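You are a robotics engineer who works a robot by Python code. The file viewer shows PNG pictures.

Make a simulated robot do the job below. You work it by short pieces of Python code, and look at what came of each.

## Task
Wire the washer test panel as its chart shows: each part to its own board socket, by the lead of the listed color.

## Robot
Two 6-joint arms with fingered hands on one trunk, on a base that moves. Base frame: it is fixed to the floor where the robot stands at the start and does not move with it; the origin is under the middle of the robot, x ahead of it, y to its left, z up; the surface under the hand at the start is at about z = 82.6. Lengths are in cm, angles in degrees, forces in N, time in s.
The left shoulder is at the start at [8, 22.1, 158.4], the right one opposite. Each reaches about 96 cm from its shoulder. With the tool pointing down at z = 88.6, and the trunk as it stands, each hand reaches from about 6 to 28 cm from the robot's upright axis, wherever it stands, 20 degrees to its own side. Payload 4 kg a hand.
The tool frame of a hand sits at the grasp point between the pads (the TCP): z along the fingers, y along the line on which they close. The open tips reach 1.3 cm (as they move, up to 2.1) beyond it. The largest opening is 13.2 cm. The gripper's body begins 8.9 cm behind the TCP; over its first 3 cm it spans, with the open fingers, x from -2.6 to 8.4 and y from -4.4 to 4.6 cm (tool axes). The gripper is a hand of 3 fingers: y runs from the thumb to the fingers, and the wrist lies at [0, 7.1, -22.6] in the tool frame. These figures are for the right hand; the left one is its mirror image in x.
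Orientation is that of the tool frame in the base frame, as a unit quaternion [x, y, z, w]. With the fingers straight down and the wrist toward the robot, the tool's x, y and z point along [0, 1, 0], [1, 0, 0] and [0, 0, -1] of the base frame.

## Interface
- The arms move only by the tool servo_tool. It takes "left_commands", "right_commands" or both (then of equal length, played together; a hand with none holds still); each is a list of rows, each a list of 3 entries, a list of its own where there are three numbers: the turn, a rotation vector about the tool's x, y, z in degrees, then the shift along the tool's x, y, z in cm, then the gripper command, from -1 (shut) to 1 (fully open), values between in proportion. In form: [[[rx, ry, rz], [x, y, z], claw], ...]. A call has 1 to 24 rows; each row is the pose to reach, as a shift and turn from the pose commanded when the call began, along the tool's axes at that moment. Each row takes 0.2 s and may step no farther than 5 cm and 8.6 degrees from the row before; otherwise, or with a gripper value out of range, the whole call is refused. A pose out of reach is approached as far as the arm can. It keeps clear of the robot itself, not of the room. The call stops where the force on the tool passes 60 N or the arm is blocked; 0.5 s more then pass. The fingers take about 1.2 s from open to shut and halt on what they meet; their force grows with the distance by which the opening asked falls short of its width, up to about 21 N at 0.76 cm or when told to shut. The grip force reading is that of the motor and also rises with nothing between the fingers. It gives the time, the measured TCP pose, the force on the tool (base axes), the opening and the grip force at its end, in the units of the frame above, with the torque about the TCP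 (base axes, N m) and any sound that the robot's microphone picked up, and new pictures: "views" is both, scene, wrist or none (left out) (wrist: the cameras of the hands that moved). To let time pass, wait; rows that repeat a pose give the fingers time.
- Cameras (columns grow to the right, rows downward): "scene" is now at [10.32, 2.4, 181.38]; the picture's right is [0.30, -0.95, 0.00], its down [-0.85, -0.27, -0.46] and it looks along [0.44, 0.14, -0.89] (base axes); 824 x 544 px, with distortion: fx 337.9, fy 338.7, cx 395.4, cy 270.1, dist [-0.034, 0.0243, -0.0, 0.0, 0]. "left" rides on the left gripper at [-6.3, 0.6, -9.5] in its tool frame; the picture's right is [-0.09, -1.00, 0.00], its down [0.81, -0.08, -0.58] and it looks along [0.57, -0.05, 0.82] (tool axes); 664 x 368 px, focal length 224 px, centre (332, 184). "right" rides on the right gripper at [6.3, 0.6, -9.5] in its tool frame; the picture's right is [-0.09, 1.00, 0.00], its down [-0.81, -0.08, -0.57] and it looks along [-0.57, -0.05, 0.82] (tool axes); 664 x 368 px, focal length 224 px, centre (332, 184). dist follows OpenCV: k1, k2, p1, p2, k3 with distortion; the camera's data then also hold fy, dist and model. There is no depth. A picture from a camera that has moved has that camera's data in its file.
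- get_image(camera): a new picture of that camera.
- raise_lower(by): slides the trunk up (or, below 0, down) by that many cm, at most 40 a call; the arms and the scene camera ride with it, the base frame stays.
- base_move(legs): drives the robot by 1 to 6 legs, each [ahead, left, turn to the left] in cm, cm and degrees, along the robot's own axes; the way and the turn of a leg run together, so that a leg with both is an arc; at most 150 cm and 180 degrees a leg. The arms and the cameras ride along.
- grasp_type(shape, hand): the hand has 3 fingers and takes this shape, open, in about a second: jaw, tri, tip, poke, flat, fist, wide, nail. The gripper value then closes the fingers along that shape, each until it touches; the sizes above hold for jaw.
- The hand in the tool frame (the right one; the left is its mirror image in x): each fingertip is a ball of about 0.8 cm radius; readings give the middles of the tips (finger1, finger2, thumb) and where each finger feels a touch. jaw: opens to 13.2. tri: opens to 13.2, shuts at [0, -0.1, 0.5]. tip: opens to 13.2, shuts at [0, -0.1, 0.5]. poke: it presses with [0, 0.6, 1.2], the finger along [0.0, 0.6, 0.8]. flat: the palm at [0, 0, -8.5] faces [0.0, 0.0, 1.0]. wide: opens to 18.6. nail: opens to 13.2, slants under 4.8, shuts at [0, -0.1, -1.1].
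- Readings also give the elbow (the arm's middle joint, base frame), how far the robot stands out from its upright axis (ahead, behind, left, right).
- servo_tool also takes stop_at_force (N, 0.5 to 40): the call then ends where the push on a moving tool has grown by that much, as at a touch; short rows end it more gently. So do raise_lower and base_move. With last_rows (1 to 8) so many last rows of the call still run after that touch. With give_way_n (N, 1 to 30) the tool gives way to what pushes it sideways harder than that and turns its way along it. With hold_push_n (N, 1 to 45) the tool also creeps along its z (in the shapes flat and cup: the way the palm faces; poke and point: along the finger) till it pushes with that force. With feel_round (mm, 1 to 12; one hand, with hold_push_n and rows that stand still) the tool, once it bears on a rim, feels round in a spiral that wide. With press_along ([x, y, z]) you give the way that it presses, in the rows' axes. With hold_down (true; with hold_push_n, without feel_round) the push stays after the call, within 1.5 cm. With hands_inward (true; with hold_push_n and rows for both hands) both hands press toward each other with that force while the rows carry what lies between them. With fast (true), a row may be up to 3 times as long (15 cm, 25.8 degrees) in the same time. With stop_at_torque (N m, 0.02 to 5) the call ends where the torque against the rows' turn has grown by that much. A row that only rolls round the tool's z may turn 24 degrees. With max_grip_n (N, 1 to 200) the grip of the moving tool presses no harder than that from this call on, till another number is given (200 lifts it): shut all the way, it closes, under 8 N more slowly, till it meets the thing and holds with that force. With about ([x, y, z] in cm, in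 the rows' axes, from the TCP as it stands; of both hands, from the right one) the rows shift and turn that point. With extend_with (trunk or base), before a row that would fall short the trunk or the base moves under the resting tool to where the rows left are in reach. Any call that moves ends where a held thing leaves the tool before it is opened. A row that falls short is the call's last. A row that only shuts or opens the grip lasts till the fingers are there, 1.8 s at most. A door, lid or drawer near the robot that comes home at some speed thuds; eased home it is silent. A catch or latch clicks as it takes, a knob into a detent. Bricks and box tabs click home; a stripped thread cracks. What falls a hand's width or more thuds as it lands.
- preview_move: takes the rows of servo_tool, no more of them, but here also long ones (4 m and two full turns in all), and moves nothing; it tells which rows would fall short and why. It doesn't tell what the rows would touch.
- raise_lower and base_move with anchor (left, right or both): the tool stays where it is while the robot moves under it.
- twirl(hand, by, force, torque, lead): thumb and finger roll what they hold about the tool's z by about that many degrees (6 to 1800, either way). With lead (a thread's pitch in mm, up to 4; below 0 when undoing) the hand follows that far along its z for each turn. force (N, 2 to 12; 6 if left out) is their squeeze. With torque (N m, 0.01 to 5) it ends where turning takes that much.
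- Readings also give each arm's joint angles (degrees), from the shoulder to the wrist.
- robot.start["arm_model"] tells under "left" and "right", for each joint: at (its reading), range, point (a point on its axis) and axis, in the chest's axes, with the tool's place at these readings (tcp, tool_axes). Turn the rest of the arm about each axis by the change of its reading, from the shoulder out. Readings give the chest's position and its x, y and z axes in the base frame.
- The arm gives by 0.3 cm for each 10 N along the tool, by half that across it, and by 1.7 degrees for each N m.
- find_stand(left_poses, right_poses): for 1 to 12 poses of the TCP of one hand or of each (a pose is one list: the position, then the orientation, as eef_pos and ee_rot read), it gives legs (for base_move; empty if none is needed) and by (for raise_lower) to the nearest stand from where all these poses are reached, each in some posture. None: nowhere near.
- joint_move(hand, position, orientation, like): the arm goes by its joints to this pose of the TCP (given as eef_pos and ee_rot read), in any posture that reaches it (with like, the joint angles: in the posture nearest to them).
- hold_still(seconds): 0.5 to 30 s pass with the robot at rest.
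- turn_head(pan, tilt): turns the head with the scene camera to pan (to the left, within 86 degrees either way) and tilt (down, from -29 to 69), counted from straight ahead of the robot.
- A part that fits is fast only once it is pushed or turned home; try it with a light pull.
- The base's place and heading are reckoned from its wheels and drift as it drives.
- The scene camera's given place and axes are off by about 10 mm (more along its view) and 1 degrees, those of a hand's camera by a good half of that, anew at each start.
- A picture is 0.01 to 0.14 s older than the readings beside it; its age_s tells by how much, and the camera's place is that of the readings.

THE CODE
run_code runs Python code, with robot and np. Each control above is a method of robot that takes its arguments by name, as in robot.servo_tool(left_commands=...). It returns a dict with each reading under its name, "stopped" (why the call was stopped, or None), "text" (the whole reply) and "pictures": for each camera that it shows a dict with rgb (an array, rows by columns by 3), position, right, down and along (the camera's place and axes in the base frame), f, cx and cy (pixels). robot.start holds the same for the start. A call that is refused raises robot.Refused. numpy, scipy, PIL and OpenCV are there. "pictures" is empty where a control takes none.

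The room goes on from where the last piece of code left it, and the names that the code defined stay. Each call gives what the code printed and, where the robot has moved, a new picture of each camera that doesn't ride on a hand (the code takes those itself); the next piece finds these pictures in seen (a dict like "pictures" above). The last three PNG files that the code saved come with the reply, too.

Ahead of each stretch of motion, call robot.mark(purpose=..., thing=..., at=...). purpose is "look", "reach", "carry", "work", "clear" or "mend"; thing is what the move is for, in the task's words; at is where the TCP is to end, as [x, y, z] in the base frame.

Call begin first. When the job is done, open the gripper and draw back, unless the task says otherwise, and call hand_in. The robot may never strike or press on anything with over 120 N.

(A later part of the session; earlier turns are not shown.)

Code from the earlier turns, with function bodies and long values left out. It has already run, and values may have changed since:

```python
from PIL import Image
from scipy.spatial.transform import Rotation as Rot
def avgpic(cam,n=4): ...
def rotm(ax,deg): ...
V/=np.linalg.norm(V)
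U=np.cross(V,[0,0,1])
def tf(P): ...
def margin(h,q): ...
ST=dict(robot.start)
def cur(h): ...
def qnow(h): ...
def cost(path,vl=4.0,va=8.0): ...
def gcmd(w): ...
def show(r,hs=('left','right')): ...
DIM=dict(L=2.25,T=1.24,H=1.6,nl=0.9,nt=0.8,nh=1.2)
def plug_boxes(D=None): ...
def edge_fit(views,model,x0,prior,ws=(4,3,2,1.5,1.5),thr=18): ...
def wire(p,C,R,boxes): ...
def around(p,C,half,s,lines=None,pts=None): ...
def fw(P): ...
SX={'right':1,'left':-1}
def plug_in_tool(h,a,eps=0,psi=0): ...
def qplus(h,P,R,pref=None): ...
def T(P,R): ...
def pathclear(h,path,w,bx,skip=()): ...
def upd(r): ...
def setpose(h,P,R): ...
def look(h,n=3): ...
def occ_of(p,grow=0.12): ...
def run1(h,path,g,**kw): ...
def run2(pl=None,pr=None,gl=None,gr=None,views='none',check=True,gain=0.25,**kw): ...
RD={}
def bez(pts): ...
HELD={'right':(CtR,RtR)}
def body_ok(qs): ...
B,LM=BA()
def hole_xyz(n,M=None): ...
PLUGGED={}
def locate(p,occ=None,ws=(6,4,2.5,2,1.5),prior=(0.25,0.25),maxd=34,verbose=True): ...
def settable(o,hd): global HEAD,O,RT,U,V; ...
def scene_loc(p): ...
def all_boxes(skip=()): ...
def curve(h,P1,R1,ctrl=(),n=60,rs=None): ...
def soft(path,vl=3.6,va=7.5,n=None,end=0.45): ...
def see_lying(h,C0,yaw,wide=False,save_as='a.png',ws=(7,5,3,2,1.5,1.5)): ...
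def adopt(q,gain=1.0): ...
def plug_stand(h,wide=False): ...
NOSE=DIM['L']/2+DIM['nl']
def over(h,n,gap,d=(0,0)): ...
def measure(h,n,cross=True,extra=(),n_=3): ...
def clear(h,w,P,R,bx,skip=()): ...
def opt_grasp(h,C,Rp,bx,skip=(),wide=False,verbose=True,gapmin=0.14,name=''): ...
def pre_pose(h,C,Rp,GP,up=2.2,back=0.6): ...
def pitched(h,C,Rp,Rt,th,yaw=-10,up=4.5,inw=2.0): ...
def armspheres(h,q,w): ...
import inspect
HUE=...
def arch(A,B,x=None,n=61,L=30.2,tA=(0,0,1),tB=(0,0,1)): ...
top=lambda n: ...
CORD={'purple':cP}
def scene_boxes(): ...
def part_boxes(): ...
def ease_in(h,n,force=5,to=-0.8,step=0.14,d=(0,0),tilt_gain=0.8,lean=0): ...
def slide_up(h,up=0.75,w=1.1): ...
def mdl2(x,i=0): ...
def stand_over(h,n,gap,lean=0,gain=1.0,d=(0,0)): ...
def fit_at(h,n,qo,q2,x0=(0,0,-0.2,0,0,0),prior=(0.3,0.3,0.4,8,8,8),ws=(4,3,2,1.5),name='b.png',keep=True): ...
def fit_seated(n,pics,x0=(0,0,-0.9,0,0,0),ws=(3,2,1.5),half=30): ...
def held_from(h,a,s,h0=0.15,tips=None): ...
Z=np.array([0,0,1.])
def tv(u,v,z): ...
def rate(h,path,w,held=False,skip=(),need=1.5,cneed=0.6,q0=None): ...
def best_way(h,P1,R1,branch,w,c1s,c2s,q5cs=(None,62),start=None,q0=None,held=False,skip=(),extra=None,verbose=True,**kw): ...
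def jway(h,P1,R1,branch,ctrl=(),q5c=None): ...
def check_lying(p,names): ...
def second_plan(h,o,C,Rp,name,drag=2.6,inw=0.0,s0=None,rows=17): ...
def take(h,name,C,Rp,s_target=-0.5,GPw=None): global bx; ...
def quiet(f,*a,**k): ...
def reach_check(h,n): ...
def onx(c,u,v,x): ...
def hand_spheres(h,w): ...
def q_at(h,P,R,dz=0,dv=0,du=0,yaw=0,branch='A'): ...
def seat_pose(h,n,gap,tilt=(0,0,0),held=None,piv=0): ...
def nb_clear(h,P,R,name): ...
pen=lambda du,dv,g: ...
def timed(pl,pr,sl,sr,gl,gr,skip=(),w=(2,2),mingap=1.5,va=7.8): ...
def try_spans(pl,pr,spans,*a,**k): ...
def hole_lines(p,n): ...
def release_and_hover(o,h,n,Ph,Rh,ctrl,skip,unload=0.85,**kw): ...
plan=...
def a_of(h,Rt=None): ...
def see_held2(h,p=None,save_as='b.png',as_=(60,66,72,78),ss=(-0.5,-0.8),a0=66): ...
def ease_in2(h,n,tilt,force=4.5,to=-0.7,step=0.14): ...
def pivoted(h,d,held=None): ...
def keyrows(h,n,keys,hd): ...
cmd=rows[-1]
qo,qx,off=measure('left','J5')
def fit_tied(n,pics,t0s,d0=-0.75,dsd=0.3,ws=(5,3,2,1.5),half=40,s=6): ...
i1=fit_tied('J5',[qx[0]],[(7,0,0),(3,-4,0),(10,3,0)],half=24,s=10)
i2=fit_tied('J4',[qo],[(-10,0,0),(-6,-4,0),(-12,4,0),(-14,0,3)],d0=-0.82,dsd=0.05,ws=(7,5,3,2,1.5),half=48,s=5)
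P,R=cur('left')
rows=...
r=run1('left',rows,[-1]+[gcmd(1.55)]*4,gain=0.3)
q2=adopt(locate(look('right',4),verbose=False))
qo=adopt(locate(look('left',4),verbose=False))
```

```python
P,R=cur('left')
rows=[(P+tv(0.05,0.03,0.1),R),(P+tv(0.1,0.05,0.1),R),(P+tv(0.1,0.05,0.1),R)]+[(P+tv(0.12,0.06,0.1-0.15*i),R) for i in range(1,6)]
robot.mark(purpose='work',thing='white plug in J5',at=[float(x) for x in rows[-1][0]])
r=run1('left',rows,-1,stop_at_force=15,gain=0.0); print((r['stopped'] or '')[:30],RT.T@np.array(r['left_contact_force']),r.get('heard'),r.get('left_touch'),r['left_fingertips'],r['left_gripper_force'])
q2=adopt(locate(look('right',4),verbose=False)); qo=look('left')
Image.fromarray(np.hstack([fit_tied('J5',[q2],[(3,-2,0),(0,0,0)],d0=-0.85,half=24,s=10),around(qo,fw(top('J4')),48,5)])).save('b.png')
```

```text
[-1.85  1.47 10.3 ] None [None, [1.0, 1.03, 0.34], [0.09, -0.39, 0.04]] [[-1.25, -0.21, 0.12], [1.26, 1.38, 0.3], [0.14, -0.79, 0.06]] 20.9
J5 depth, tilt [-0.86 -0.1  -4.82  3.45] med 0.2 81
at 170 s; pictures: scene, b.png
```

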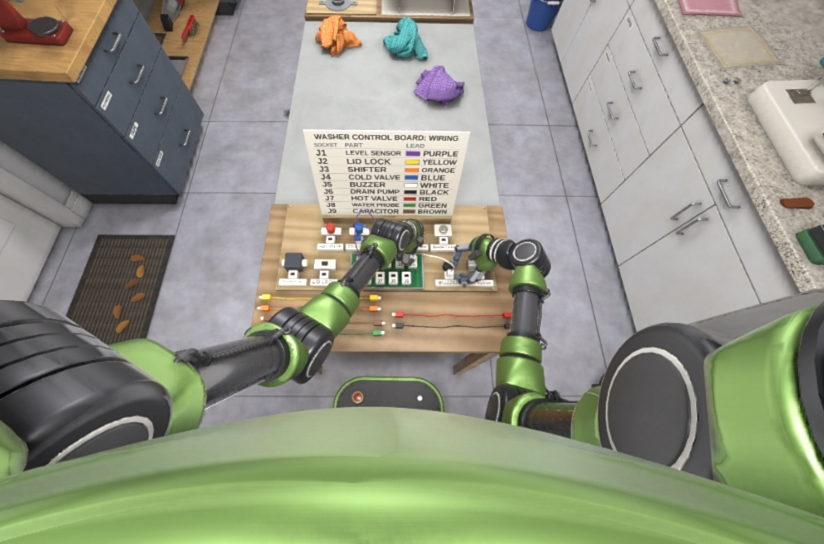

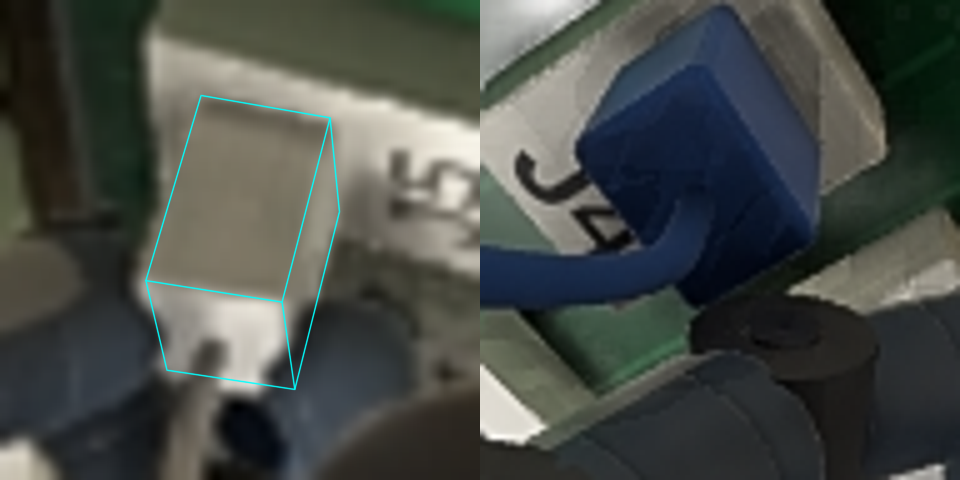

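```python
P,R=cur('left')
r=run1('left',[(P+Z*z,R) for z in(0.3,0.5,0.65,0.8,0.8)],-1,gain=0.0); print('pull',RT.T@np.array(r['left_contact_force']),r.get('heard'))
q2=adopt(locate(look('right',4),verbose=False)); im=fit_tied('J5',[q2],[(3,-2,0),(0,0,0)],d0=-0.85,half=24,s=10)
PLUGGED['J5']='white'; bx=all_boxes()
HELD['left']=held_from('left',78,-1.2,0.15); Pe,Re=over('left','J4',-0.83); w=1.75; S=hand_spheres('left',w); mid=(S[0,:3]+S[36,:3])/2
Pa=fw([27.6,-4+0.55,85.54-0.8+NOSE+1.25])-Re@mid
print(q_at('left',Pe,Re).round(0),clear('left',w,*T(Pa,Re),bx,('plJ4',))[:3],clear('left',0.8,*T(Pe,Re),bx,('plJ4',))[:3])
P,R=cur('left'); P1=P+tv(-0.3,0,-0.2)
path=[(P1+Z*0.1,R),(P1,R),(P1+Z*0.3,R)]+soft([(bez([P1+Z*0.3,P1+Z*2.6,Pa+Z*2.6,Pa])(s),Rot.from_matrix([R,Re]).mean([1-s+1e-9,s+1e-9]).as_matrix()) for s in np.linspace(0,1,31)],n=8)
print([c for c in pathclear('left',path,w,bx)])
robot.mark(purpose='mend',thing='blue plug in J4',at=[float(x) for x in Pa])
r=run1('left',path,gcmd(w)); print(RT.T@np.array(r['left_contact_force']),r.get('heard'),r.get('left_touch'),r['left_fingertips'])
q2=adopt(locate(look('right',4),verbose=False)); qo=adopt(locate(look('left',4),verbose=False))
x=fit_at('left','J4',qo,q2,x0=(0,0,-0.8,-7,3,0),prior=(0.08,0.08,0.3,5,5,3),keep=False,ws=(4,3,2,1.5))
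Image.fromarray(np.hstack([im,fit_seated('J5',[qo,q2],half=24)[:,:336].repeat(1,0)[:336].repeat(1,1)] if False else [im])).save('a.png'); Image.fromarray(fit_seated('J5',[qo,q2])).save('c.png')
```

```text
pull [1.08 0.6  0.8 ] None
J5 depth, tilt [-0.81  1.22 -5.86  4.34] med 0.29 85
[-21.  14.   0.  62.  24. -38. 164.] [('J3', (1.24, 18)), ('J4', (1.74, 36)), ('plJ5', (2.81, 36))] [('J4', (1.54, 18)), ('J3', (1.8, 18)), ('plJ5', (2.57, 0))]
[('plJ4', (-0.26, 19)), ('plJ4', (-0.26, 19)), ('plJ4', (-0.22, 19)), ('plJ4', (-0.1, 18)), ('plJ4', (0.26, 18)), ('plJ4', (0.69, 18)), ('plJ4', (0.85, 18)), ('plJ4', (0.94, 18)), ('plJ4', (1.0, 36)), ('plJ4', (0.6, 36)), ('plJ4', (0.38, 0))]
[-0.53 -0.35  0.3 ] None None [[-1.19, 1.53, 0.41], [1.23, 1.6, 0.43], [-0.11, -1.72, 0.36]]
nose, tilt [-0.03  0.22 -0.49 -5.83  3.86 -2.36] med 0.22 112 tips [[-0.69, 0.77, 2.41], [-0.95, 1.9, 0.29], [-0.92, -1.67, 0.02]]
J5 nose, tilt [-0.    0.02 -0.79  1.08 -3.49  3.99] med 0.29 154
at 174 s; pictures: scene, b.png, a.png, c.png
```

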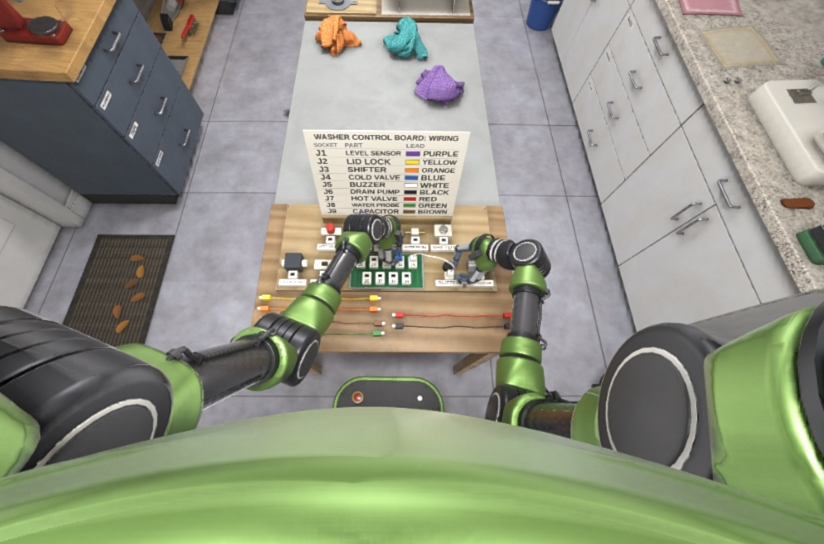

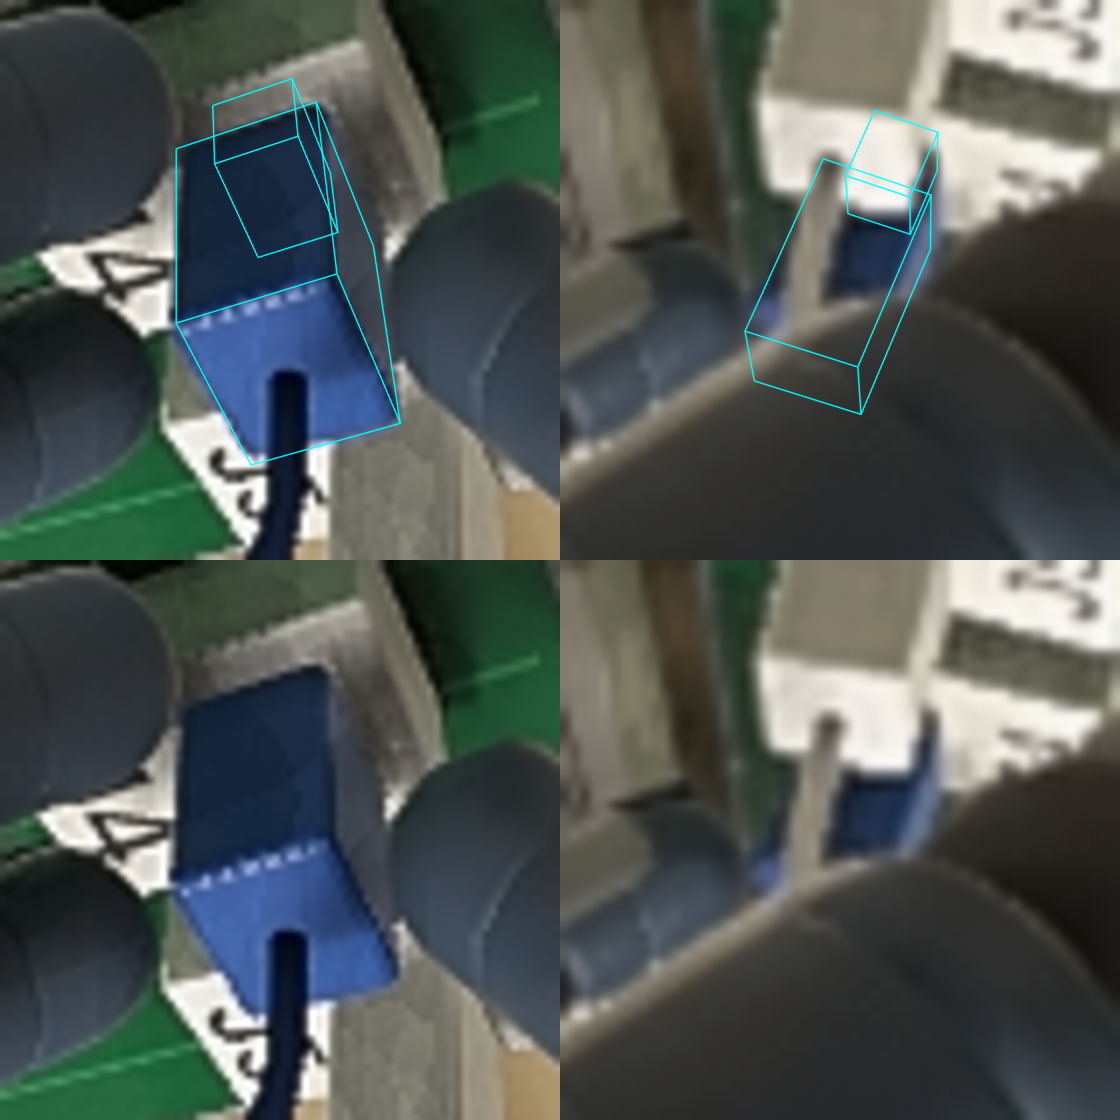

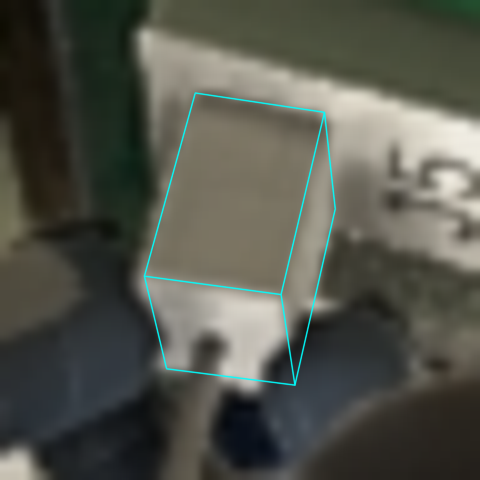

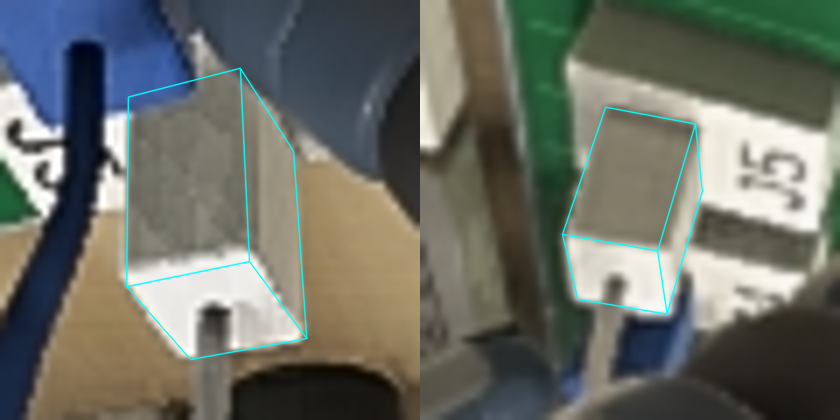

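```python
P,R=cur('left'); HELD['left']=held_from('left',78,-1.1,0.15); Pe,Re=over('left','J4',-0.83); print(tf(P),tf(Pe))
Pm=np.array([Pe[0],Pe[1],P[2]])+V*0.3
rows=[(P+(Pm-P)*t,Re) for t in(0.4,0.8,1,1)]+[(Pm+(Pe-Pm)*min(1,t*1.5)-Z*0.65*t,Re) for t in(0.17,0.33,0.5,0.67,0.83,1)]
r=run1('left',rows,[gcmd(1.0)]+[-1]*9,stop_at_force=17,gain=0.0); print((r['stopped'] or '')[:30],RT.T@np.array(r['left_contact_force']),r.get('heard'),r.get('left_touch'),r['left_fingertips'],r['left_gripper_force'])
qo=look('left'); q2=look('right')
Image.fromarray(np.hstack([around(qo,fw(top('J4')),60,5),around(q2,fw(top('J4')),30,10)])).save('b.png')
```

```text
[27.83 -2.73 88.28] [28.12 -3.43 88.05]
 [-2.4   2.77 12.2 ] None [None, [0.88, 1.28, 0.51], [0.13, -0.15, 0.25]] [[-1.21, 0.0, 0.1], [1.23, 1.6, 0.43], [-0.05, -0.55, 0.23]] 20.8
at 177 s; pictures: scene, b.png
```

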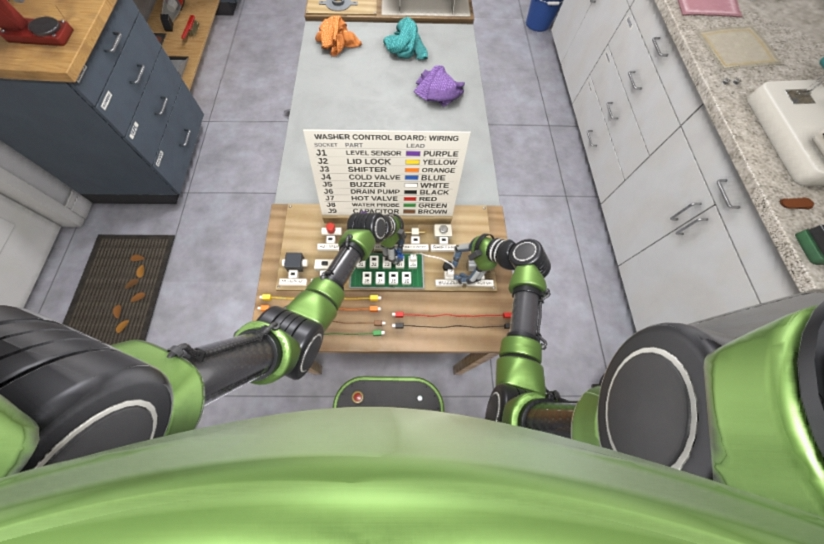

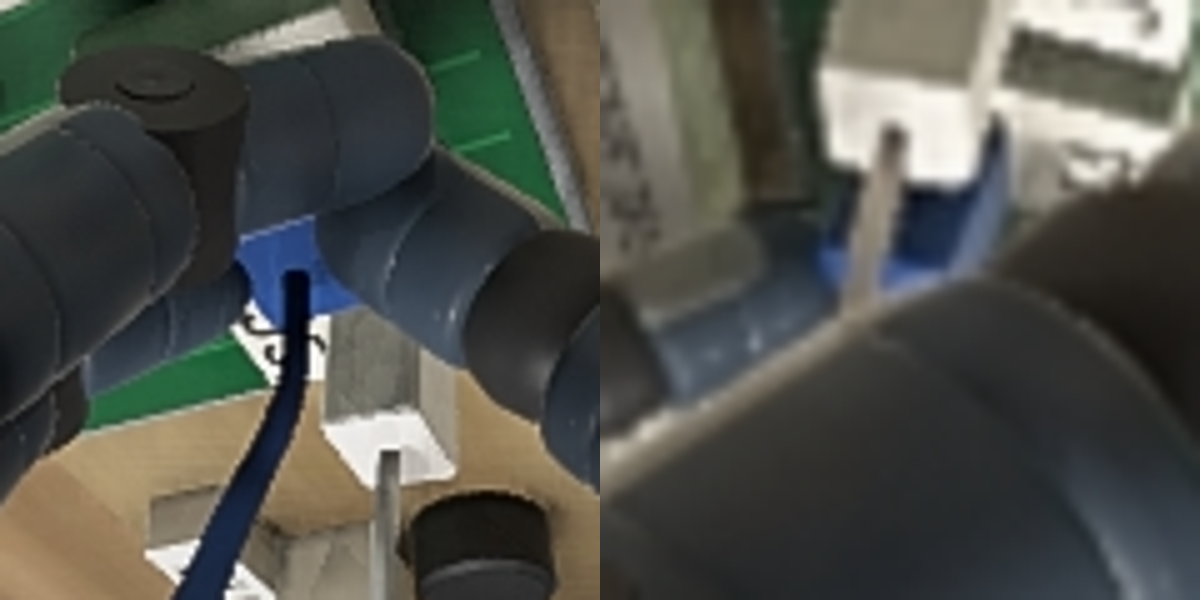

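```python
P,R=cur('left'); end=P+tv(-0.3,0.3,8.0)
robot.mark(purpose='clear',thing='blue plug in J4',at=[float(x) for x in end])
rows=[(P+tv(-0.05,0.05,0.55),R),(P+tv(-0.2,0.1,0.7),R),(P+tv(-0.35,0.15,0.8),R),(P+tv(-0.4,0.2,1.2),R),(P+tv(-0.4,0.2,2.4),R),(P+tv(-0.4,0.2,4.4),R),(P+tv(-0.3,0.3,6.6),R),(end,R)]
try: r=run1('left',rows,[-1]+[gcmd(1.9)]*7)
except RuntimeError as e:
    print(e); R2=Rot.from_rotvec(-U*np.radians(8)).as_matrix()@R; rows=[(p_,Rot.from_matrix([R,R2]).mean([1-t+1e-9,t+1e-9]).as_matrix()) for (p_,_),t in zip(rows,(0,0,0,0,0.1,0.4,0.8,1))]; r=run1('left',rows,[-1]+[gcmd(1.9)]*7)
show(r,('left',))
q2=adopt(locate(look('right',4),verbose=False)); qo=adopt(locate(look('left',4),verbose=False))
Image.fromarray(np.vstack([fit_seated(n,[qo,q2]) for n in('J4','J5')])).save('c.png')
Image.fromarray(np.vstack([qo['rgb'],q2['rgb']])).resize((996,1104)).save('b.png')
```

```text
t 178.7 stopped None
left TCP(table) [27.8  -3.16 95.39] F [-1.1, -0.1, 1.1] w 2.0 gf 0.0 q [-21.3, 9.7, 0.0, 79.8, 18.3, -50.8, 171.9] tips [[-1.2, 1.71, 0.49], [1.19, 1.75, 0.51], [0.04, -1.92, 0.44]]
   left joints allow a turn about the tool's z of : [350.0, 0.0]
J4 nose, tilt [ 0.03  0.02 -0.96  2.41 -2.16  3.64] med 0.33 133
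J5 nose, tilt [ 0.05  0.01 -0.87 -0.69 -4.88  2.6 ] med 0.26 179
at 179 s; pictures: scene, c.png, b.png
```

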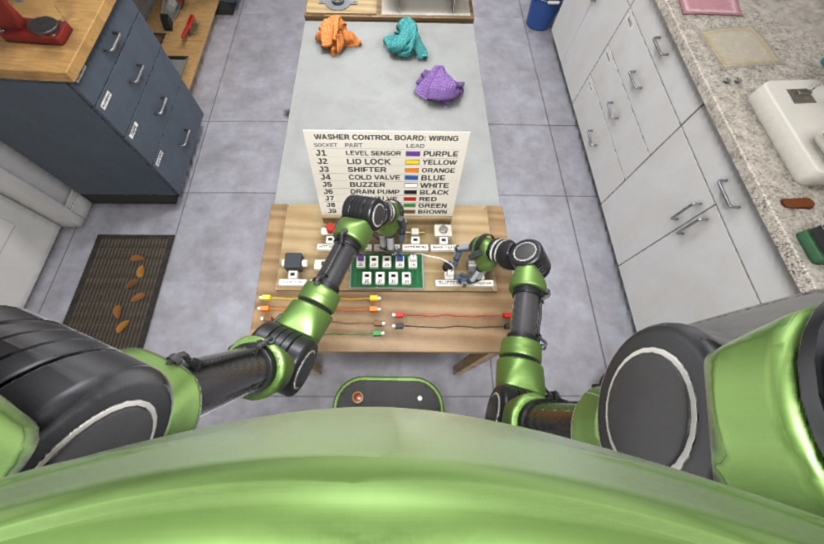

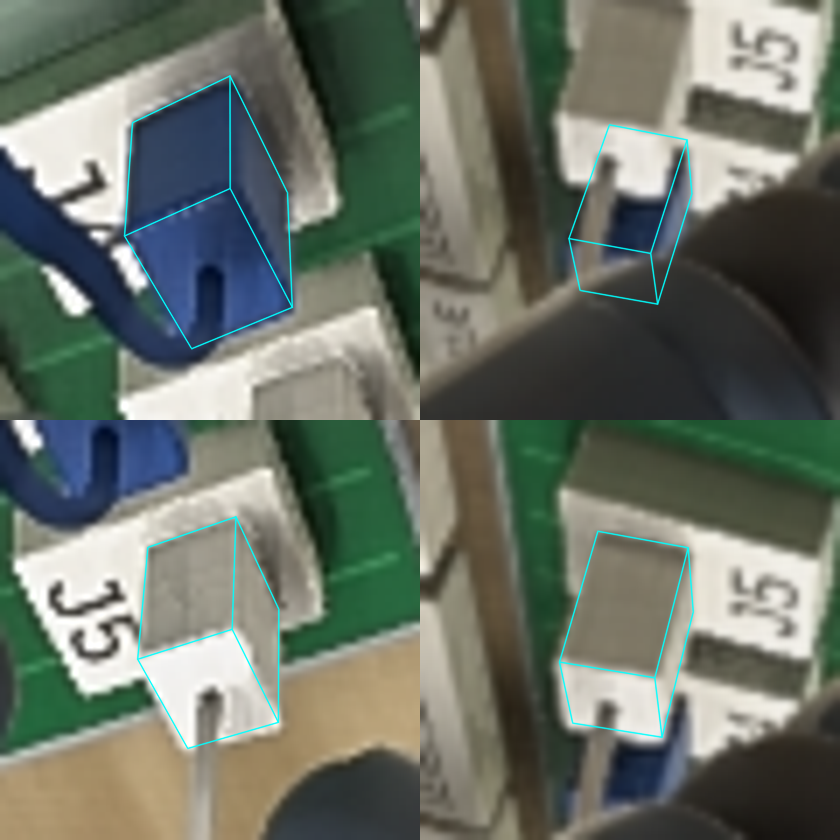

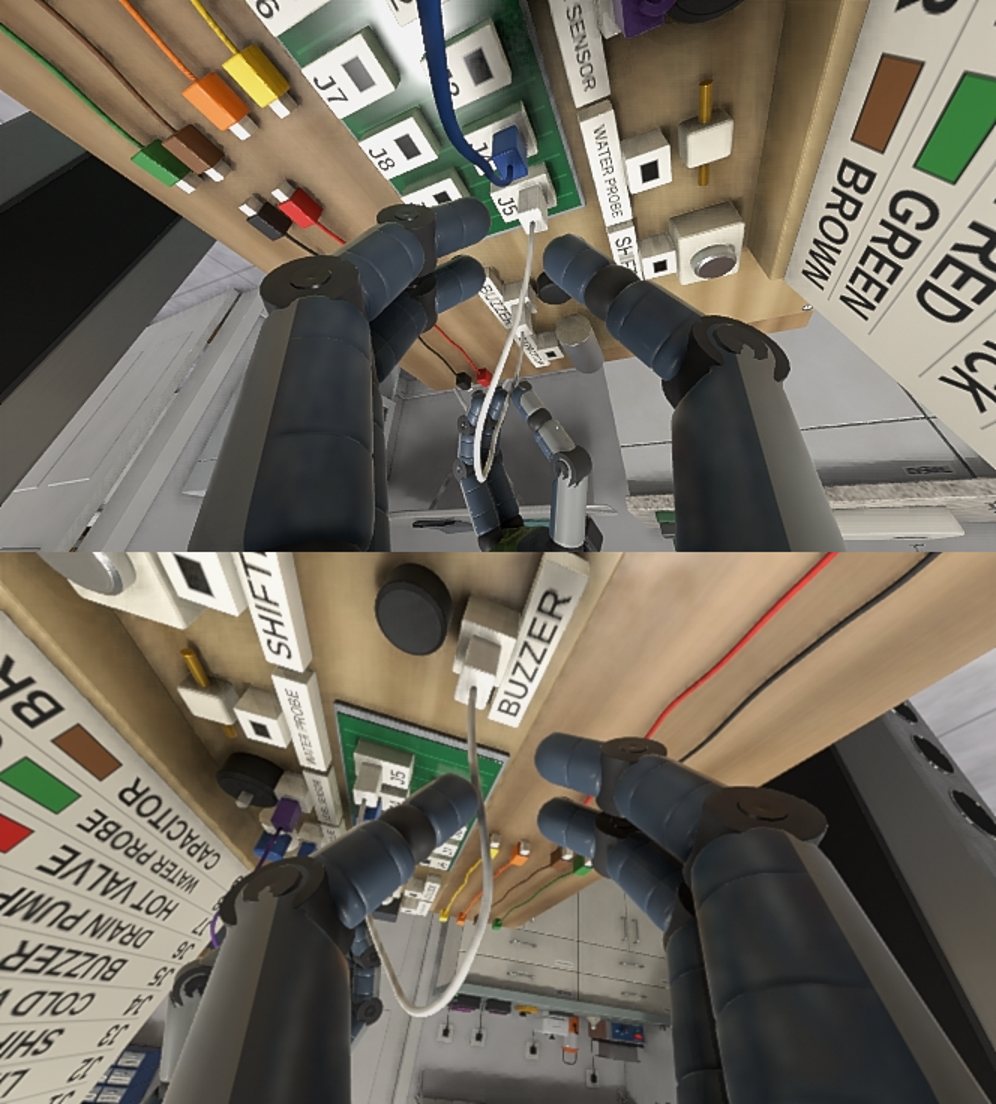

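```python
Sx=scene_loc(avgpic('scene',3))
HUE['white']=(0,179,-1,150)
CORD['white']=arch(top('J5'),top('buzzer'),arch(top('J5'),top('buzzer')))
print(CORD['white'][::10].round(0).tolist())
_opt=opt_grasp
src=inspect.getsource(_opt).replace("gapmin=0.14,name=''","gapmin=0.14,name='',sw=-0.45").replace("(x[3]+0.45)**2*0.6","(x[3]-sw)**2*(0.6 if sw>-0.6 else 6)").replace("pen(-0.85-lc[:2,0])*100","pen(min(-0.85,sw-0.08)-lc[:2,0])*100").replace("(-0.75,-0.15)","(min(-0.75,sw-0.05),-0.15)")
exec(src)
def first_plan(h,name,oname,dz,sw=-0.45):
    """poses (as they stand before the trunk sinks by dz) for the picking hand h and the waiting hand"""
    o='left' if h=='right' else 'right'; Rp_t=rotm([0,0,1],-90*SX[h]); GP,w=opt_grasp(h,LM[name],Rp_t,bx,(name,),name=name,sw=sw)
    Pn,Rn=pre_pose(h,fw(LM[name]),RT@Rp_t,GP,up=2.6); s=-SX[o]
    Rw=RT@rotm([0,0,1],s*135)@plug_in_tool(o,60).T; Pw=fw([30,s*54,95])
    return (Pn+Z*dz,Rn),(Pw+Z*dz,Rw),w
(Pn,Rn),(Pw,Rw),wR=first_plan('right','greenR','greenL',11.8)
pr=best_way('right',Pn,Rn,'B',1.8,[(-3,-7,3),(-6,-8,5),(-8,-5,2)],[(0,-6,2),(6,-10,2),(4,-4,0)],skip=('greenR',))
pl=best_way('left',Pw,Rw,'B',1.8,[(0,2,12),(-4,4,14)],[(0,-14,2),(2,-24,2)],q5cs=(None,))
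```

```text
[[28.0, -8.0, 88.0], [27.0, -9.0, 94.0], [26.0, -11.0, 98.0], [25.0, -14.0, 99.0], [24.0, -16.0, 98.0], [23.0, -18.0, 94.0], [22.0, -19.0, 88.0]]
greenR a,eps,psi,s0,h0,dy,w [55.75  4.06  6.95 -0.62  0.16 -0.38  1.94] gaps [0.8  0.14] tips s,h [-0.42  0.04 -0.85  0.26] [('brownR', np.float64(0.0)), ('orangeR', np.float64(3.44)), ('blackL', np.float64(4.56))]
right 18.7 ((-3, -7, 3), (6, -10, 2), 62) {'cost': 16.1, 'L': 33.0, 'body': 4.4, 'margin': 20.0, 'scene': 0.0, 'cord': 0.0}
right 19.2 ((-3, -7, 3), (4, -4, 0), 62) {'cost': 16.7, 'L': 32.0, 'body': 5.0, 'margin': 20.0, 'scene': 0.0, 'cord': 0.0}
left 48.7 ((0, 2, 12), (2, -24, 2), None) {'cost': 32.4, 'L': 62.0, 'body': 43.8, 'margin': 0.0, 'scene': 0.0, 'cord': 0.0}
left 49.1 ((-4, 4, 14), (2, -24, 2), None) {'cost': 32.7, 'L': 62.0, 'body': 14.2, 'margin': 0.0, 'scene': 0.0, 'cord': 0.0}
at 179 s; pictures: none, as the robot has not moved
```

```python
def find_waitA(o,Pp,Rp_,dz,gap=7):
    """Pp,Rp_: the picking hand's pose, dz above where it will be"""
    oth='right' if o=='left' else 'left'; s=-SX[o]; qo_=[qplus(oth,Pp-Z*d,Rp_,'B') for d in(0,2.6)]; Bs=np.vstack([armspheres(oth,x,2) for x in qo_]); P0,R0=cur(o); res=[]
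    far={k:v for k,v in bx.items() if k.startswith('chart') or k[0]=='P'}; R66=plug_stand(o)@plug_in_tool(o,60).T
    for u in(22,28,34):
      for v in(34,40,46,52):
        for z in(93,98):
          for ty in(0,15,30):
            for yaw in(0,20):
                R=Rot.from_rotvec(Z*np.radians(s*yaw)).as_matrix()@Rot.from_rotvec(-V*np.radians(ty)).as_matrix()@R66; P=fw([u,s*v,z+dz]); q=qplus(o,P,R,'A')
                if q is None or margin(o,q)<10 or body_ok(np.array([q]))<3: continue
                A=armspheres(o,q,2); g=(np.linalg.norm(A[:,None,:3]-Bs[None,:,:3],axis=2)-A[:,None,3]-Bs[None,:,3]).min(); cl=clear(o,2,*T(P-Z*dz,R),far)[0][1][0]
                c=cost([(P0,R0),(P,R)])[-1]+0.15*np.linalg.norm(P-Z*dz-fw([8,s*32,87]))+5*max(0,gap-g)+5*max(0,4-cl); res.append((round(c,1),u,v,z,ty,yaw,round(g,1),cl,q.round(0),P,R))
    res.sort(key=lambda x:x[0])
    for x in res[:2]: print(x[:9])
    return res[0][9],res[0][10]
Pw,Rw=find_waitA('left',Pn,Rn,11.8)
pl=best_way('left',Pw,Rw,'A',1.8,[(0,2,12),(-4,4,12)],[(0,-10,2),(0,-20,2)])
```

```text
(np.float64(15.3), 34, 40, 93, 0, 0, np.float64(7.4), 9.79, array([ 37.,  28.,   0.,  62.,  58., -84., 126.]))
(np.float64(15.9), 34, 40, 98, 0, 0, np.float64(7.2), 13.05, array([ 37.,  28.,   0.,  71.,  57., -88., 134.]))
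left 26.8 ((0, 2, 12), (0, -10, 2), None) {'cost': 11.3, 'L': 48.0, 'body': 23.2, 'margin': 0.0, 'scene': 0.0, 'cord': 0.0}
left 26.8 ((-4, 4, 12), (0, -10, 2), None) {'cost': 11.3, 'L': 48.0, 'body': 23.2, 'margin': 0.0, 'scene': 0.0, 'cord': 0.0}
at 179 s; pictures: none, as the robot has not moved
```

```python
src=inspect.getsource(timed).replace("out.append((-min(np.abs(np.interp(u,np.arange(len(p)),q6)).min(),6)+0.3*abs(ph),rows))","u2=np.r_[u,(u[1:]+u[:-1])/2]; out.append((-min(np.abs(np.interp(u2,np.arange(len(p)),q6)).min(),6)+0.3*abs(ph),rows))").replace("(0,0.15,-0.15,0.3,-0.3,0.45,-0.45,0.6,-0.6)","np.linspace(-0.6,0.6,17)")
exec(src)
def finish_ways(tl,tr,gl,gr,skip=(),w=(2,2)):
    """go on to the targets (P,R,branch) after a call that ended at a straight wrist"""
    pa={}
    for h,(P,R,b) in(('left',tl),('right',tr)):
        q0=qnow(h); q1=qplus(h,P,R,b); P0=cur(h)[0]; c=[(P0+P)/2+Z*min(3,abs(P0[2]-P[2])/2+1)]
        pa[h]=jway(h,P,R,b,c,q5c=q0[4] if abs(q0[5])<15 else None) if (q0[5]*q1[5]<0 or abs(q0[5])<25) else curve(h,P,R,c); pa[h][0]=cur(h); print(h,rate(h,pa[h],w[h=='right'],skip=skip)[1])
    n=[int(np.ceil(cost(pa[h],4.2,7.8)[-1]))+2 for h in('left','right')]
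    return pa,try_spans(pa['left'],pa['right'],[((0,n[0]+k),(0,n[1]+k)) for k in(0,1,-1)],gl,gr,skip=skip,w=w)
plan=try_spans(pl,pr,[((0,14),(0,18)),((0,14),(0,17)),((0,14),(0,19))],gcmd(1.7),gcmd(wR+0.08),skip=('greenR',),w=(1.8,2.0))
robot.mark(purpose='reach',thing='green lead, inner plug',at=[float(x) for x in Pn-Z*11.8])
r=run2(**plan); show(r)
```

```text
Traceback (most recent call last):
  File "code163", line 2, in <module>
    exec(src)
    ~~~~^^^^^
  File "<string>", line 5
    for ph innp.linspace(-0.6,0.6,17):
           ^^^^
SyntaxError: invalid syntax
at 179 s; pictures: none, as the robot has not moved
```

```python
SRC={'opt_grasp':None}
src=src.replace("innp.linspace","in np.linspace"); exec(src); SRC['timed']=src
def finish_ways(tl,tr,gl,gr,skip=(),w=(2,2)):
    """go on to the targets (P,R,branch) after a call that ended at a straight wrist"""
    pa={}
    for h,(P,R,b) in(('left',tl),('right',tr)):
        q0=qnow(h); q1=qplus(h,P,R,b); P0=cur(h)[0]; c=[(P0+P)/2+Z*min(3,abs(P0[2]-P[2])/2+1)]
        pa[h]=jway(h,P,R,b,c,q5c=q0[4] if abs(q0[5])<15 else None) if (q0[5]*q1[5]<0 or abs(q0[5])<25) else curve(h,P,R,c); pa[h][0]=cur(h); print(h,rate(h,pa[h],w[h=='right'],skip=skip)[1])
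    n=[int(np.ceil(cost(pa[h],4.2,7.8)[-1]))+2 for h in('left','right')]
    return pa,try_spans(pa['left'],pa['right'],[((0,n[0]+k),(0,n[1]+k)) for k in(0,1,-1)],gl,gr,skip=skip,w=w)
plan=try_spans(pl,pr,[((0,14),(0,18)),((0,14),(0,17)),((0,14),(0,19))],gcmd(1.7),gcmd(wR+0.08),skip=('greenR',),w=(1.8,2.0))
robot.mark(purpose='reach',thing='green lead, inner plug',at=[float(x) for x in Pn-Z*11.8])
r=run2(**plan); show(r)
```

```text
rows 18 arm gap 7.4 margins 0 20 body 23 4
 clear L ('plJ4', (8.14, 18)) R ('plbuzzer', (5.19, 18)) TCP span max 48.1 end q [ 37.  28.   0.  62.  58. -84. 126.] [-74.  12.   0.  70. 129.  95.  26.]
 fast False max turn 8.1 min|q6| 6.0 3.8 spans [20, 22, 25, 28, 32, 34, 36, 38, 40, 42, 44, 46, 47, 48, 48, 47, 47, 47]
t 184.7 stopped None
left TCP(table) [ 33.99  40.01 104.9 ] F [-1.7, 0.7, -0.3] w 1.63 gf 0.2 q [36.7, 27.4, 0.0, 64.3, 57.7, -84.2, 127.2] tips [[-1.2, 1.71, 0.49], [1.16, 1.57, 0.5], [-0.05, -1.65, 0.4]]
right TCP(table) [ 4.72  4.01 98.22] F [0.1, -0.5, 0.3] w 2.14 gf 0.2 q [-74.2, 11.3, 0.0, 69.9, 129.1, 94.9, 26.0] tips [[1.18, 1.78, 0.56], [-1.18, 1.84, 0.54], [0.0, -1.91, 0.4]]
   left joints allow a turn about the tool's z of : [60.0, -40.0]
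   right joints allow a turn about the tool's z of : [50.0, -50.0]
at 185 s; pictures: scene
```

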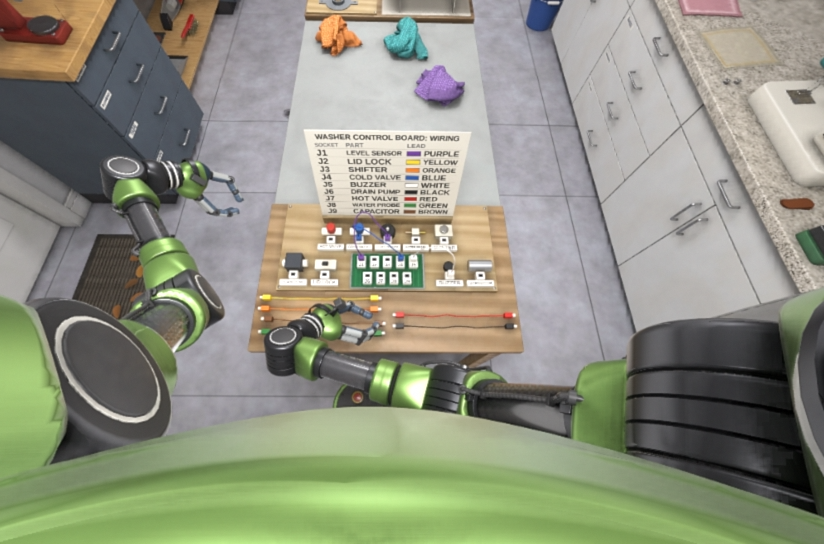

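```python
def trunk(by):
    bel={h:cur(h) for h in('left','right')}; z0=ST['chest position'][2]; r=upd(robot.raise_lower(by=by)); print('trunk',r['chest position'],r['stopped'])
    for h in bel:
        RD[h]=cur(h); P=bel[h][0]+Z*by; setpose(h,P+0.4*(RD[h][0]-P),Rot.from_matrix([bel[h][1],RD[h][1]]).mean([0.6,0.4]).as_matrix()); ST['_fused_'+h]=ST['t']; print(h,RT.T@(RD[h][0]-P))
    return r
r=trunk(-11.7)
p,CR,RpR=see_lying('right',fw(LM['greenR']),HEAD-87)
p2,CG,RG=see_lying('right',fw(LM['brownR']),HEAD-90,save_as='b.png')
```

```text
trunk [24.56, 19.41, 146.3] None
left [-0.14  0.01  0.33]
right [-0.05  0.07  0.06]
plug at [ 5.02  2.73 83.02] moved [0.12 0.03 0.  ] yaw -87.0 fit 0.27 100
plug at [ 7.98  2.53 83.02] moved [0.05 0.11 0.02] yaw -92.3 fit 0.2 67
at 187 s; pictures: scene, a.png, b.png
```

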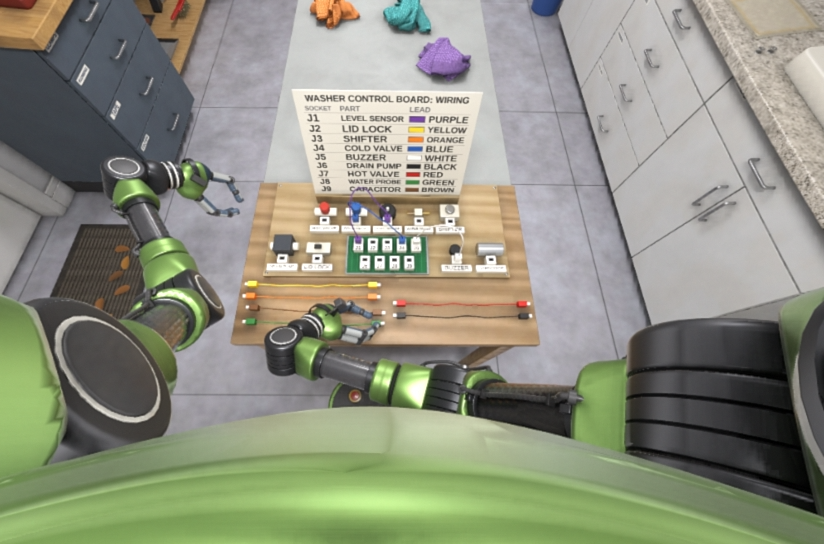

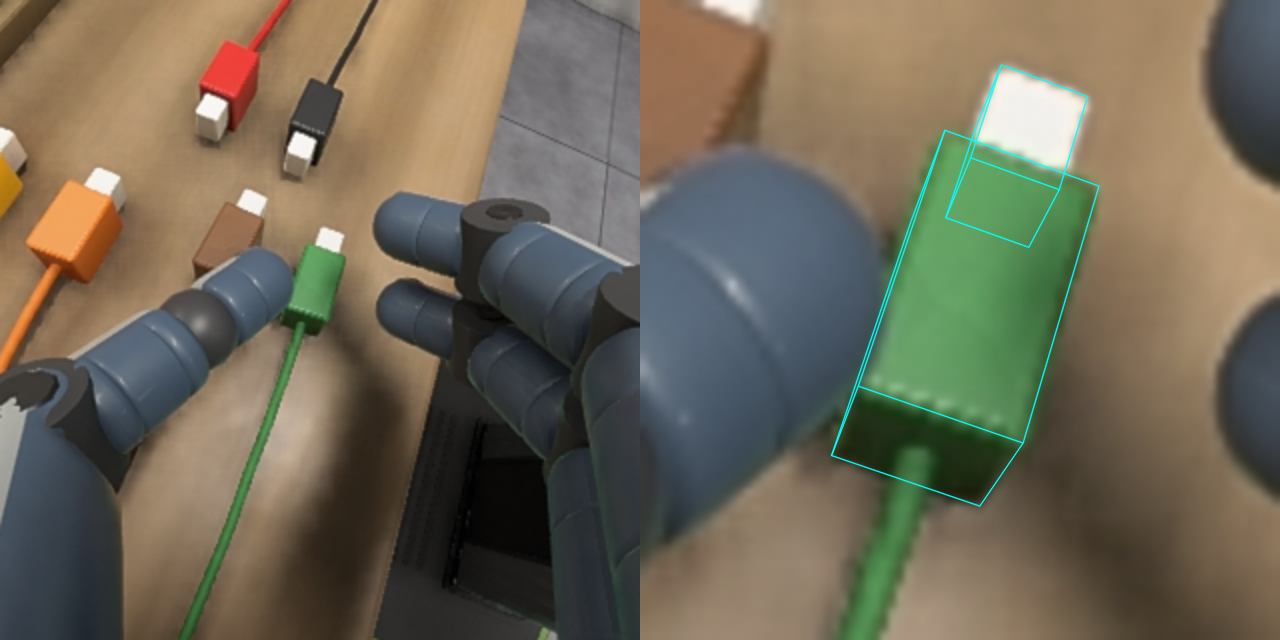

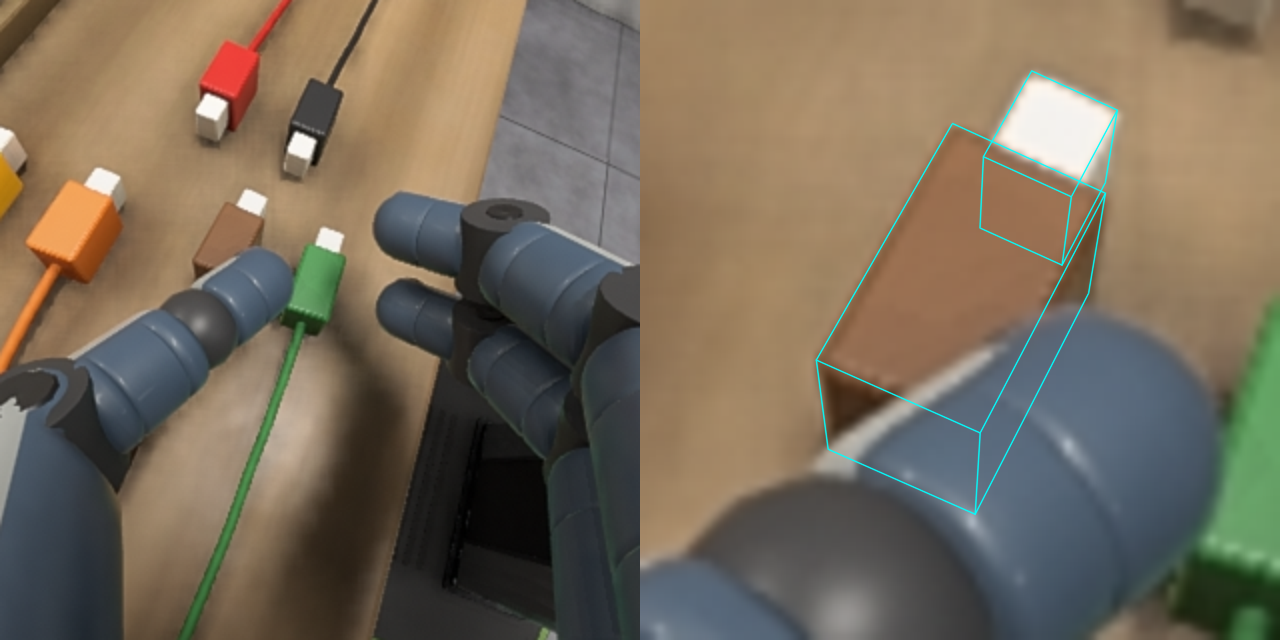

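```python
LM['brownR']=tf(CG); LM['greenR']=tf(CR); bx=all_boxes()
GPw=opt_grasp('right',tf(CR),RT.T@RpR,bx,('greenR',),name='greenR',sw=-0.75)
p,CR,RpR,ok=take('right','greenR',CR,RpR,s_target=-0.68,GPw=GPw)
```

```text
greenR a,eps,psi,s0,h0,dy,w [54.78  3.72  3.26 -0.72  0.15 -0.4   1.94] gaps [0.85 0.14] tips s,h [-0.61  0.03 -0.86  0.24] [('brownR', np.float64(-0.03)), ('orangeR', np.float64(3.37)), ('blackL', np.float64(4.6))]
lowest tip over table 0.05 [('brownR', (-0.03, 37)), ('orangeR', (3.37, 44)), ('blackL', (4.6, 18))]
down: stopped in row 10 (right hand): the force on the tool change [-0.1, -0.1, 0.6] touch [None, None, [-0.57, -1.99, 1.36]] z against plan -0.11
plug at [ 4.92  2.77 83.02] moved [-0.1   0.04  0.  ] yaw -86.3 fit 0.27 107
tips in plug frame [[0.71, -1.31, 1.88], [-0.48, -2.31, 0.11], [-1.06, 1.58, 0.01]]
closed: w 1.28 gf 21.4 F [-0.5, 0.8, 3.6] tips [[1.2, 0.56, 0.22], [-1.21, 1.39, 0.44], [-0.04, -0.84, 0.06]] touch [[0.67, 0.35, 1.11], [-0.93, 0.93, 0.38], [-0.3, -0.3, 0.14]]
pinch at s -0.78
at 190 s; pictures: scene, a.png
```

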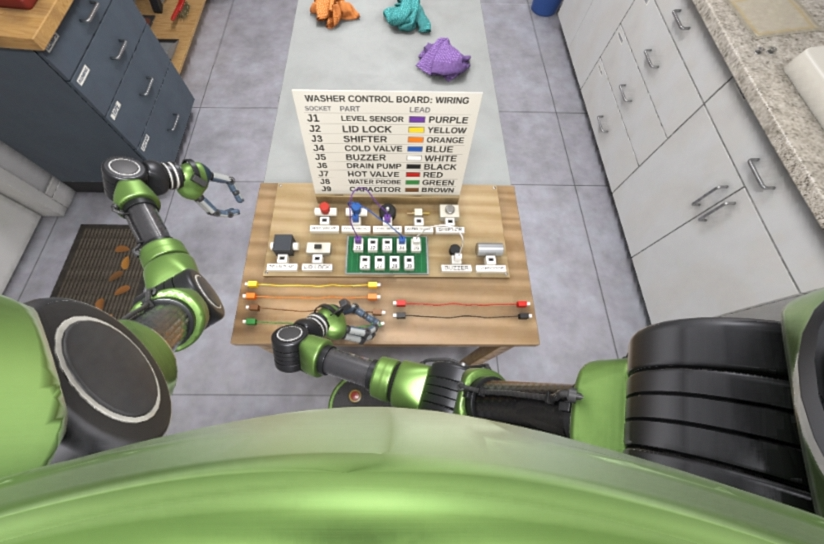

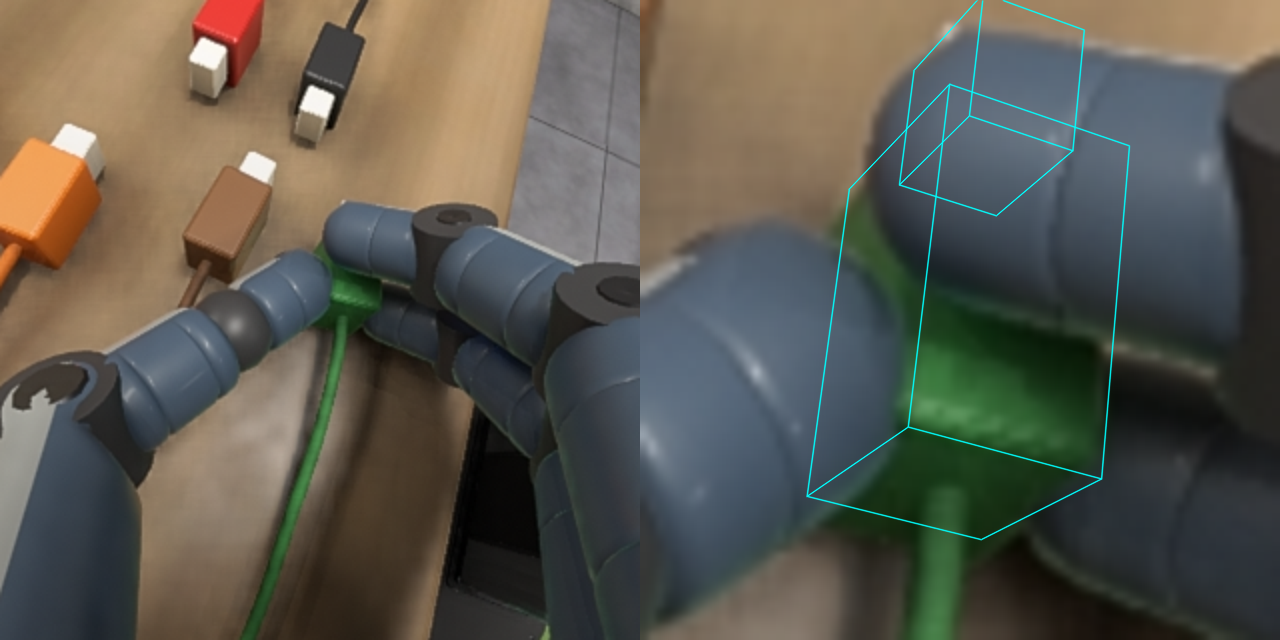

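```python
def second_plan(h,o,C,Rp,name,drag=2.6,inw=0.0,sw=-0.45):
    P0,R0=cur(h); Rt=R0.T@Rp; P1,R1=pitched(h,C,Rp,Rt,60,-10,4.8,inw)
    ph=curve(h,P1,R1,ctrl=[P0+[0,0,3.0]],rs=lambda s:np.clip((s-0.12)/0.88,0,1))
    Ct=LM[name]+[0,SX[o]*drag,0]; Rp_t=rotm([0,0,1],-90*SX[o]); GP,w=opt_grasp(o,Ct,Rp_t,bx,(name,),name=name,sw=sw)
    Pn,Rn=pre_pose(o,fw(Ct),RT@Rp_t,GP,up=2.6); s=-SX[o]
    po=best_way(o,Pn,Rn,'B',w,[(-2,-3*s,0),(-6,-8*s,0),(0,-10*s,0)],[(10,0,7),(18,-4*s,6),(6,-3*s,9)],q5cs=(None,62),skip=(name,))
    m=int(np.ceil(cost(po,4.2,7.8)[-1]))+1; g={h:-1,o:gcmd(w+0.08)}; pa={h:ph,o:po}; ww={h:0.8,o:w}; spans=[]
    for d,mm in((2,m),(4,m),(3,m+1),(5,m-1),(6,m-2)):
        sp={h:(0,10),o:(min(d,24-min(mm,22)),min(24,d+mm))}; spans.append((sp['left'],sp['right']))
    return try_spans(pa['left'],pa['right'],spans,g['left'],g['right'],skip=('table',name),w=(ww['left'],ww['right'])),(Pn,Rn),(P1,R1),Ct,w
plan,(Pn,Rn),(P1,R1),Ct,wL=second_plan('right','left',CR,RpR,'greenL')
robot.mark(purpose='reach',thing='green lead, second plug',at=[float(x) for x in Pn])
r=run2(**plan); show(r)
if not any('out of reach' in k for k in r):
    p,CL,RpL=see_lying('left',fw(Ct),HEAD+90); p2,CG,RG=see_lying('left',fw(LM['brownL']),HEAD+90,save_as=None)
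```

```text
greenL a,eps,psi,s0,h0,dy,w [56.    3.   -0.01 -0.45  0.15 -0.    1.6 ] gaps [0.3  0.39] tips s,h [-0.42  0.05 -0.5   0.22] [('brownL', np.float64(1.44)), ('orangeL', np.float64(4.81)), ('yellowL', np.float64(7.57))]
left 21.9 ((0, -10, 0), (18, -4, 6), 62) {'cost': 19.0, 'L': 35.0, 'body': 8.0, 'margin': 31.0, 'scene': 0.0, 'cord': 0.0}
left 23.5 ((0, -10, 0), (18, -4, 6), None) {'cost': 19.0, 'L': 35.0, 'body': 3.1, 'margin': 31.0, 'scene': 0.0, 'cord': 0.0}
rows 23 arm gap 5.1 margins 31 13 body 6 116
 clear L ('Ppump', (2.08, 0)) R ('brownR', (0.7, 38)) TCP span max 47.3 end q [-23. -31.   0. 109. 127.  61.   1.] [-56. -20.   0. 116. 151.  60.  46.]
 fast False max turn 8.1 min|q6| 1.5 6.0 spans [47, 47, 47, 46, 45, 44, 43, 41, 40, 39, 37, 36, 35, 34, 33, 32, 31, 30, 29, 29, 29, 29, 30]
t 196.5 stopped None
left TCP(table) [ 5.19 31.91 86.51] F [-0.1, -0.7, -0.6] w 1.63 gf 0.1 q [-22.6, -31.0, 0.0, 108.7, 127.2, 60.2, 1.6] tips [[-1.2, 1.71, 0.49], [1.16, 1.57, 0.5], [-0.05, -1.65, 0.4]]
right TCP(table) [ 5.06  2.12 88.27] F [0.3, 0.2, 0.1] w 0.81 gf 21.1 q [-56.0, -19.8, 0.0, 116.3, 151.7, 59.4, 45.5] tips [[1.19, 0.38, 0.26], [-1.25, 1.44, 0.52], [0.03, -0.77, 0.23]]
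   right_touch : [[0.68, 0.2, 1.09], [-0.92, 0.92, 0.37], [-0.31, -0.29, 0.2]]
   left joints allow a turn about the tool's z of : [70.0, -100.0]
   right joints allow a turn about the tool's z of : [80.0, -10.0]
plug at [ 5.18 32.56 83.02] moved [ 0.21 -0.45  0.01] yaw 86.1 fit 0.3 65
plug at [ 9.04 34.69 83.02] moved [-0.25 -0.19  0.02] yaw 87.4 fit 0.2 111
at 197 s; pictures: scene, a.png
```

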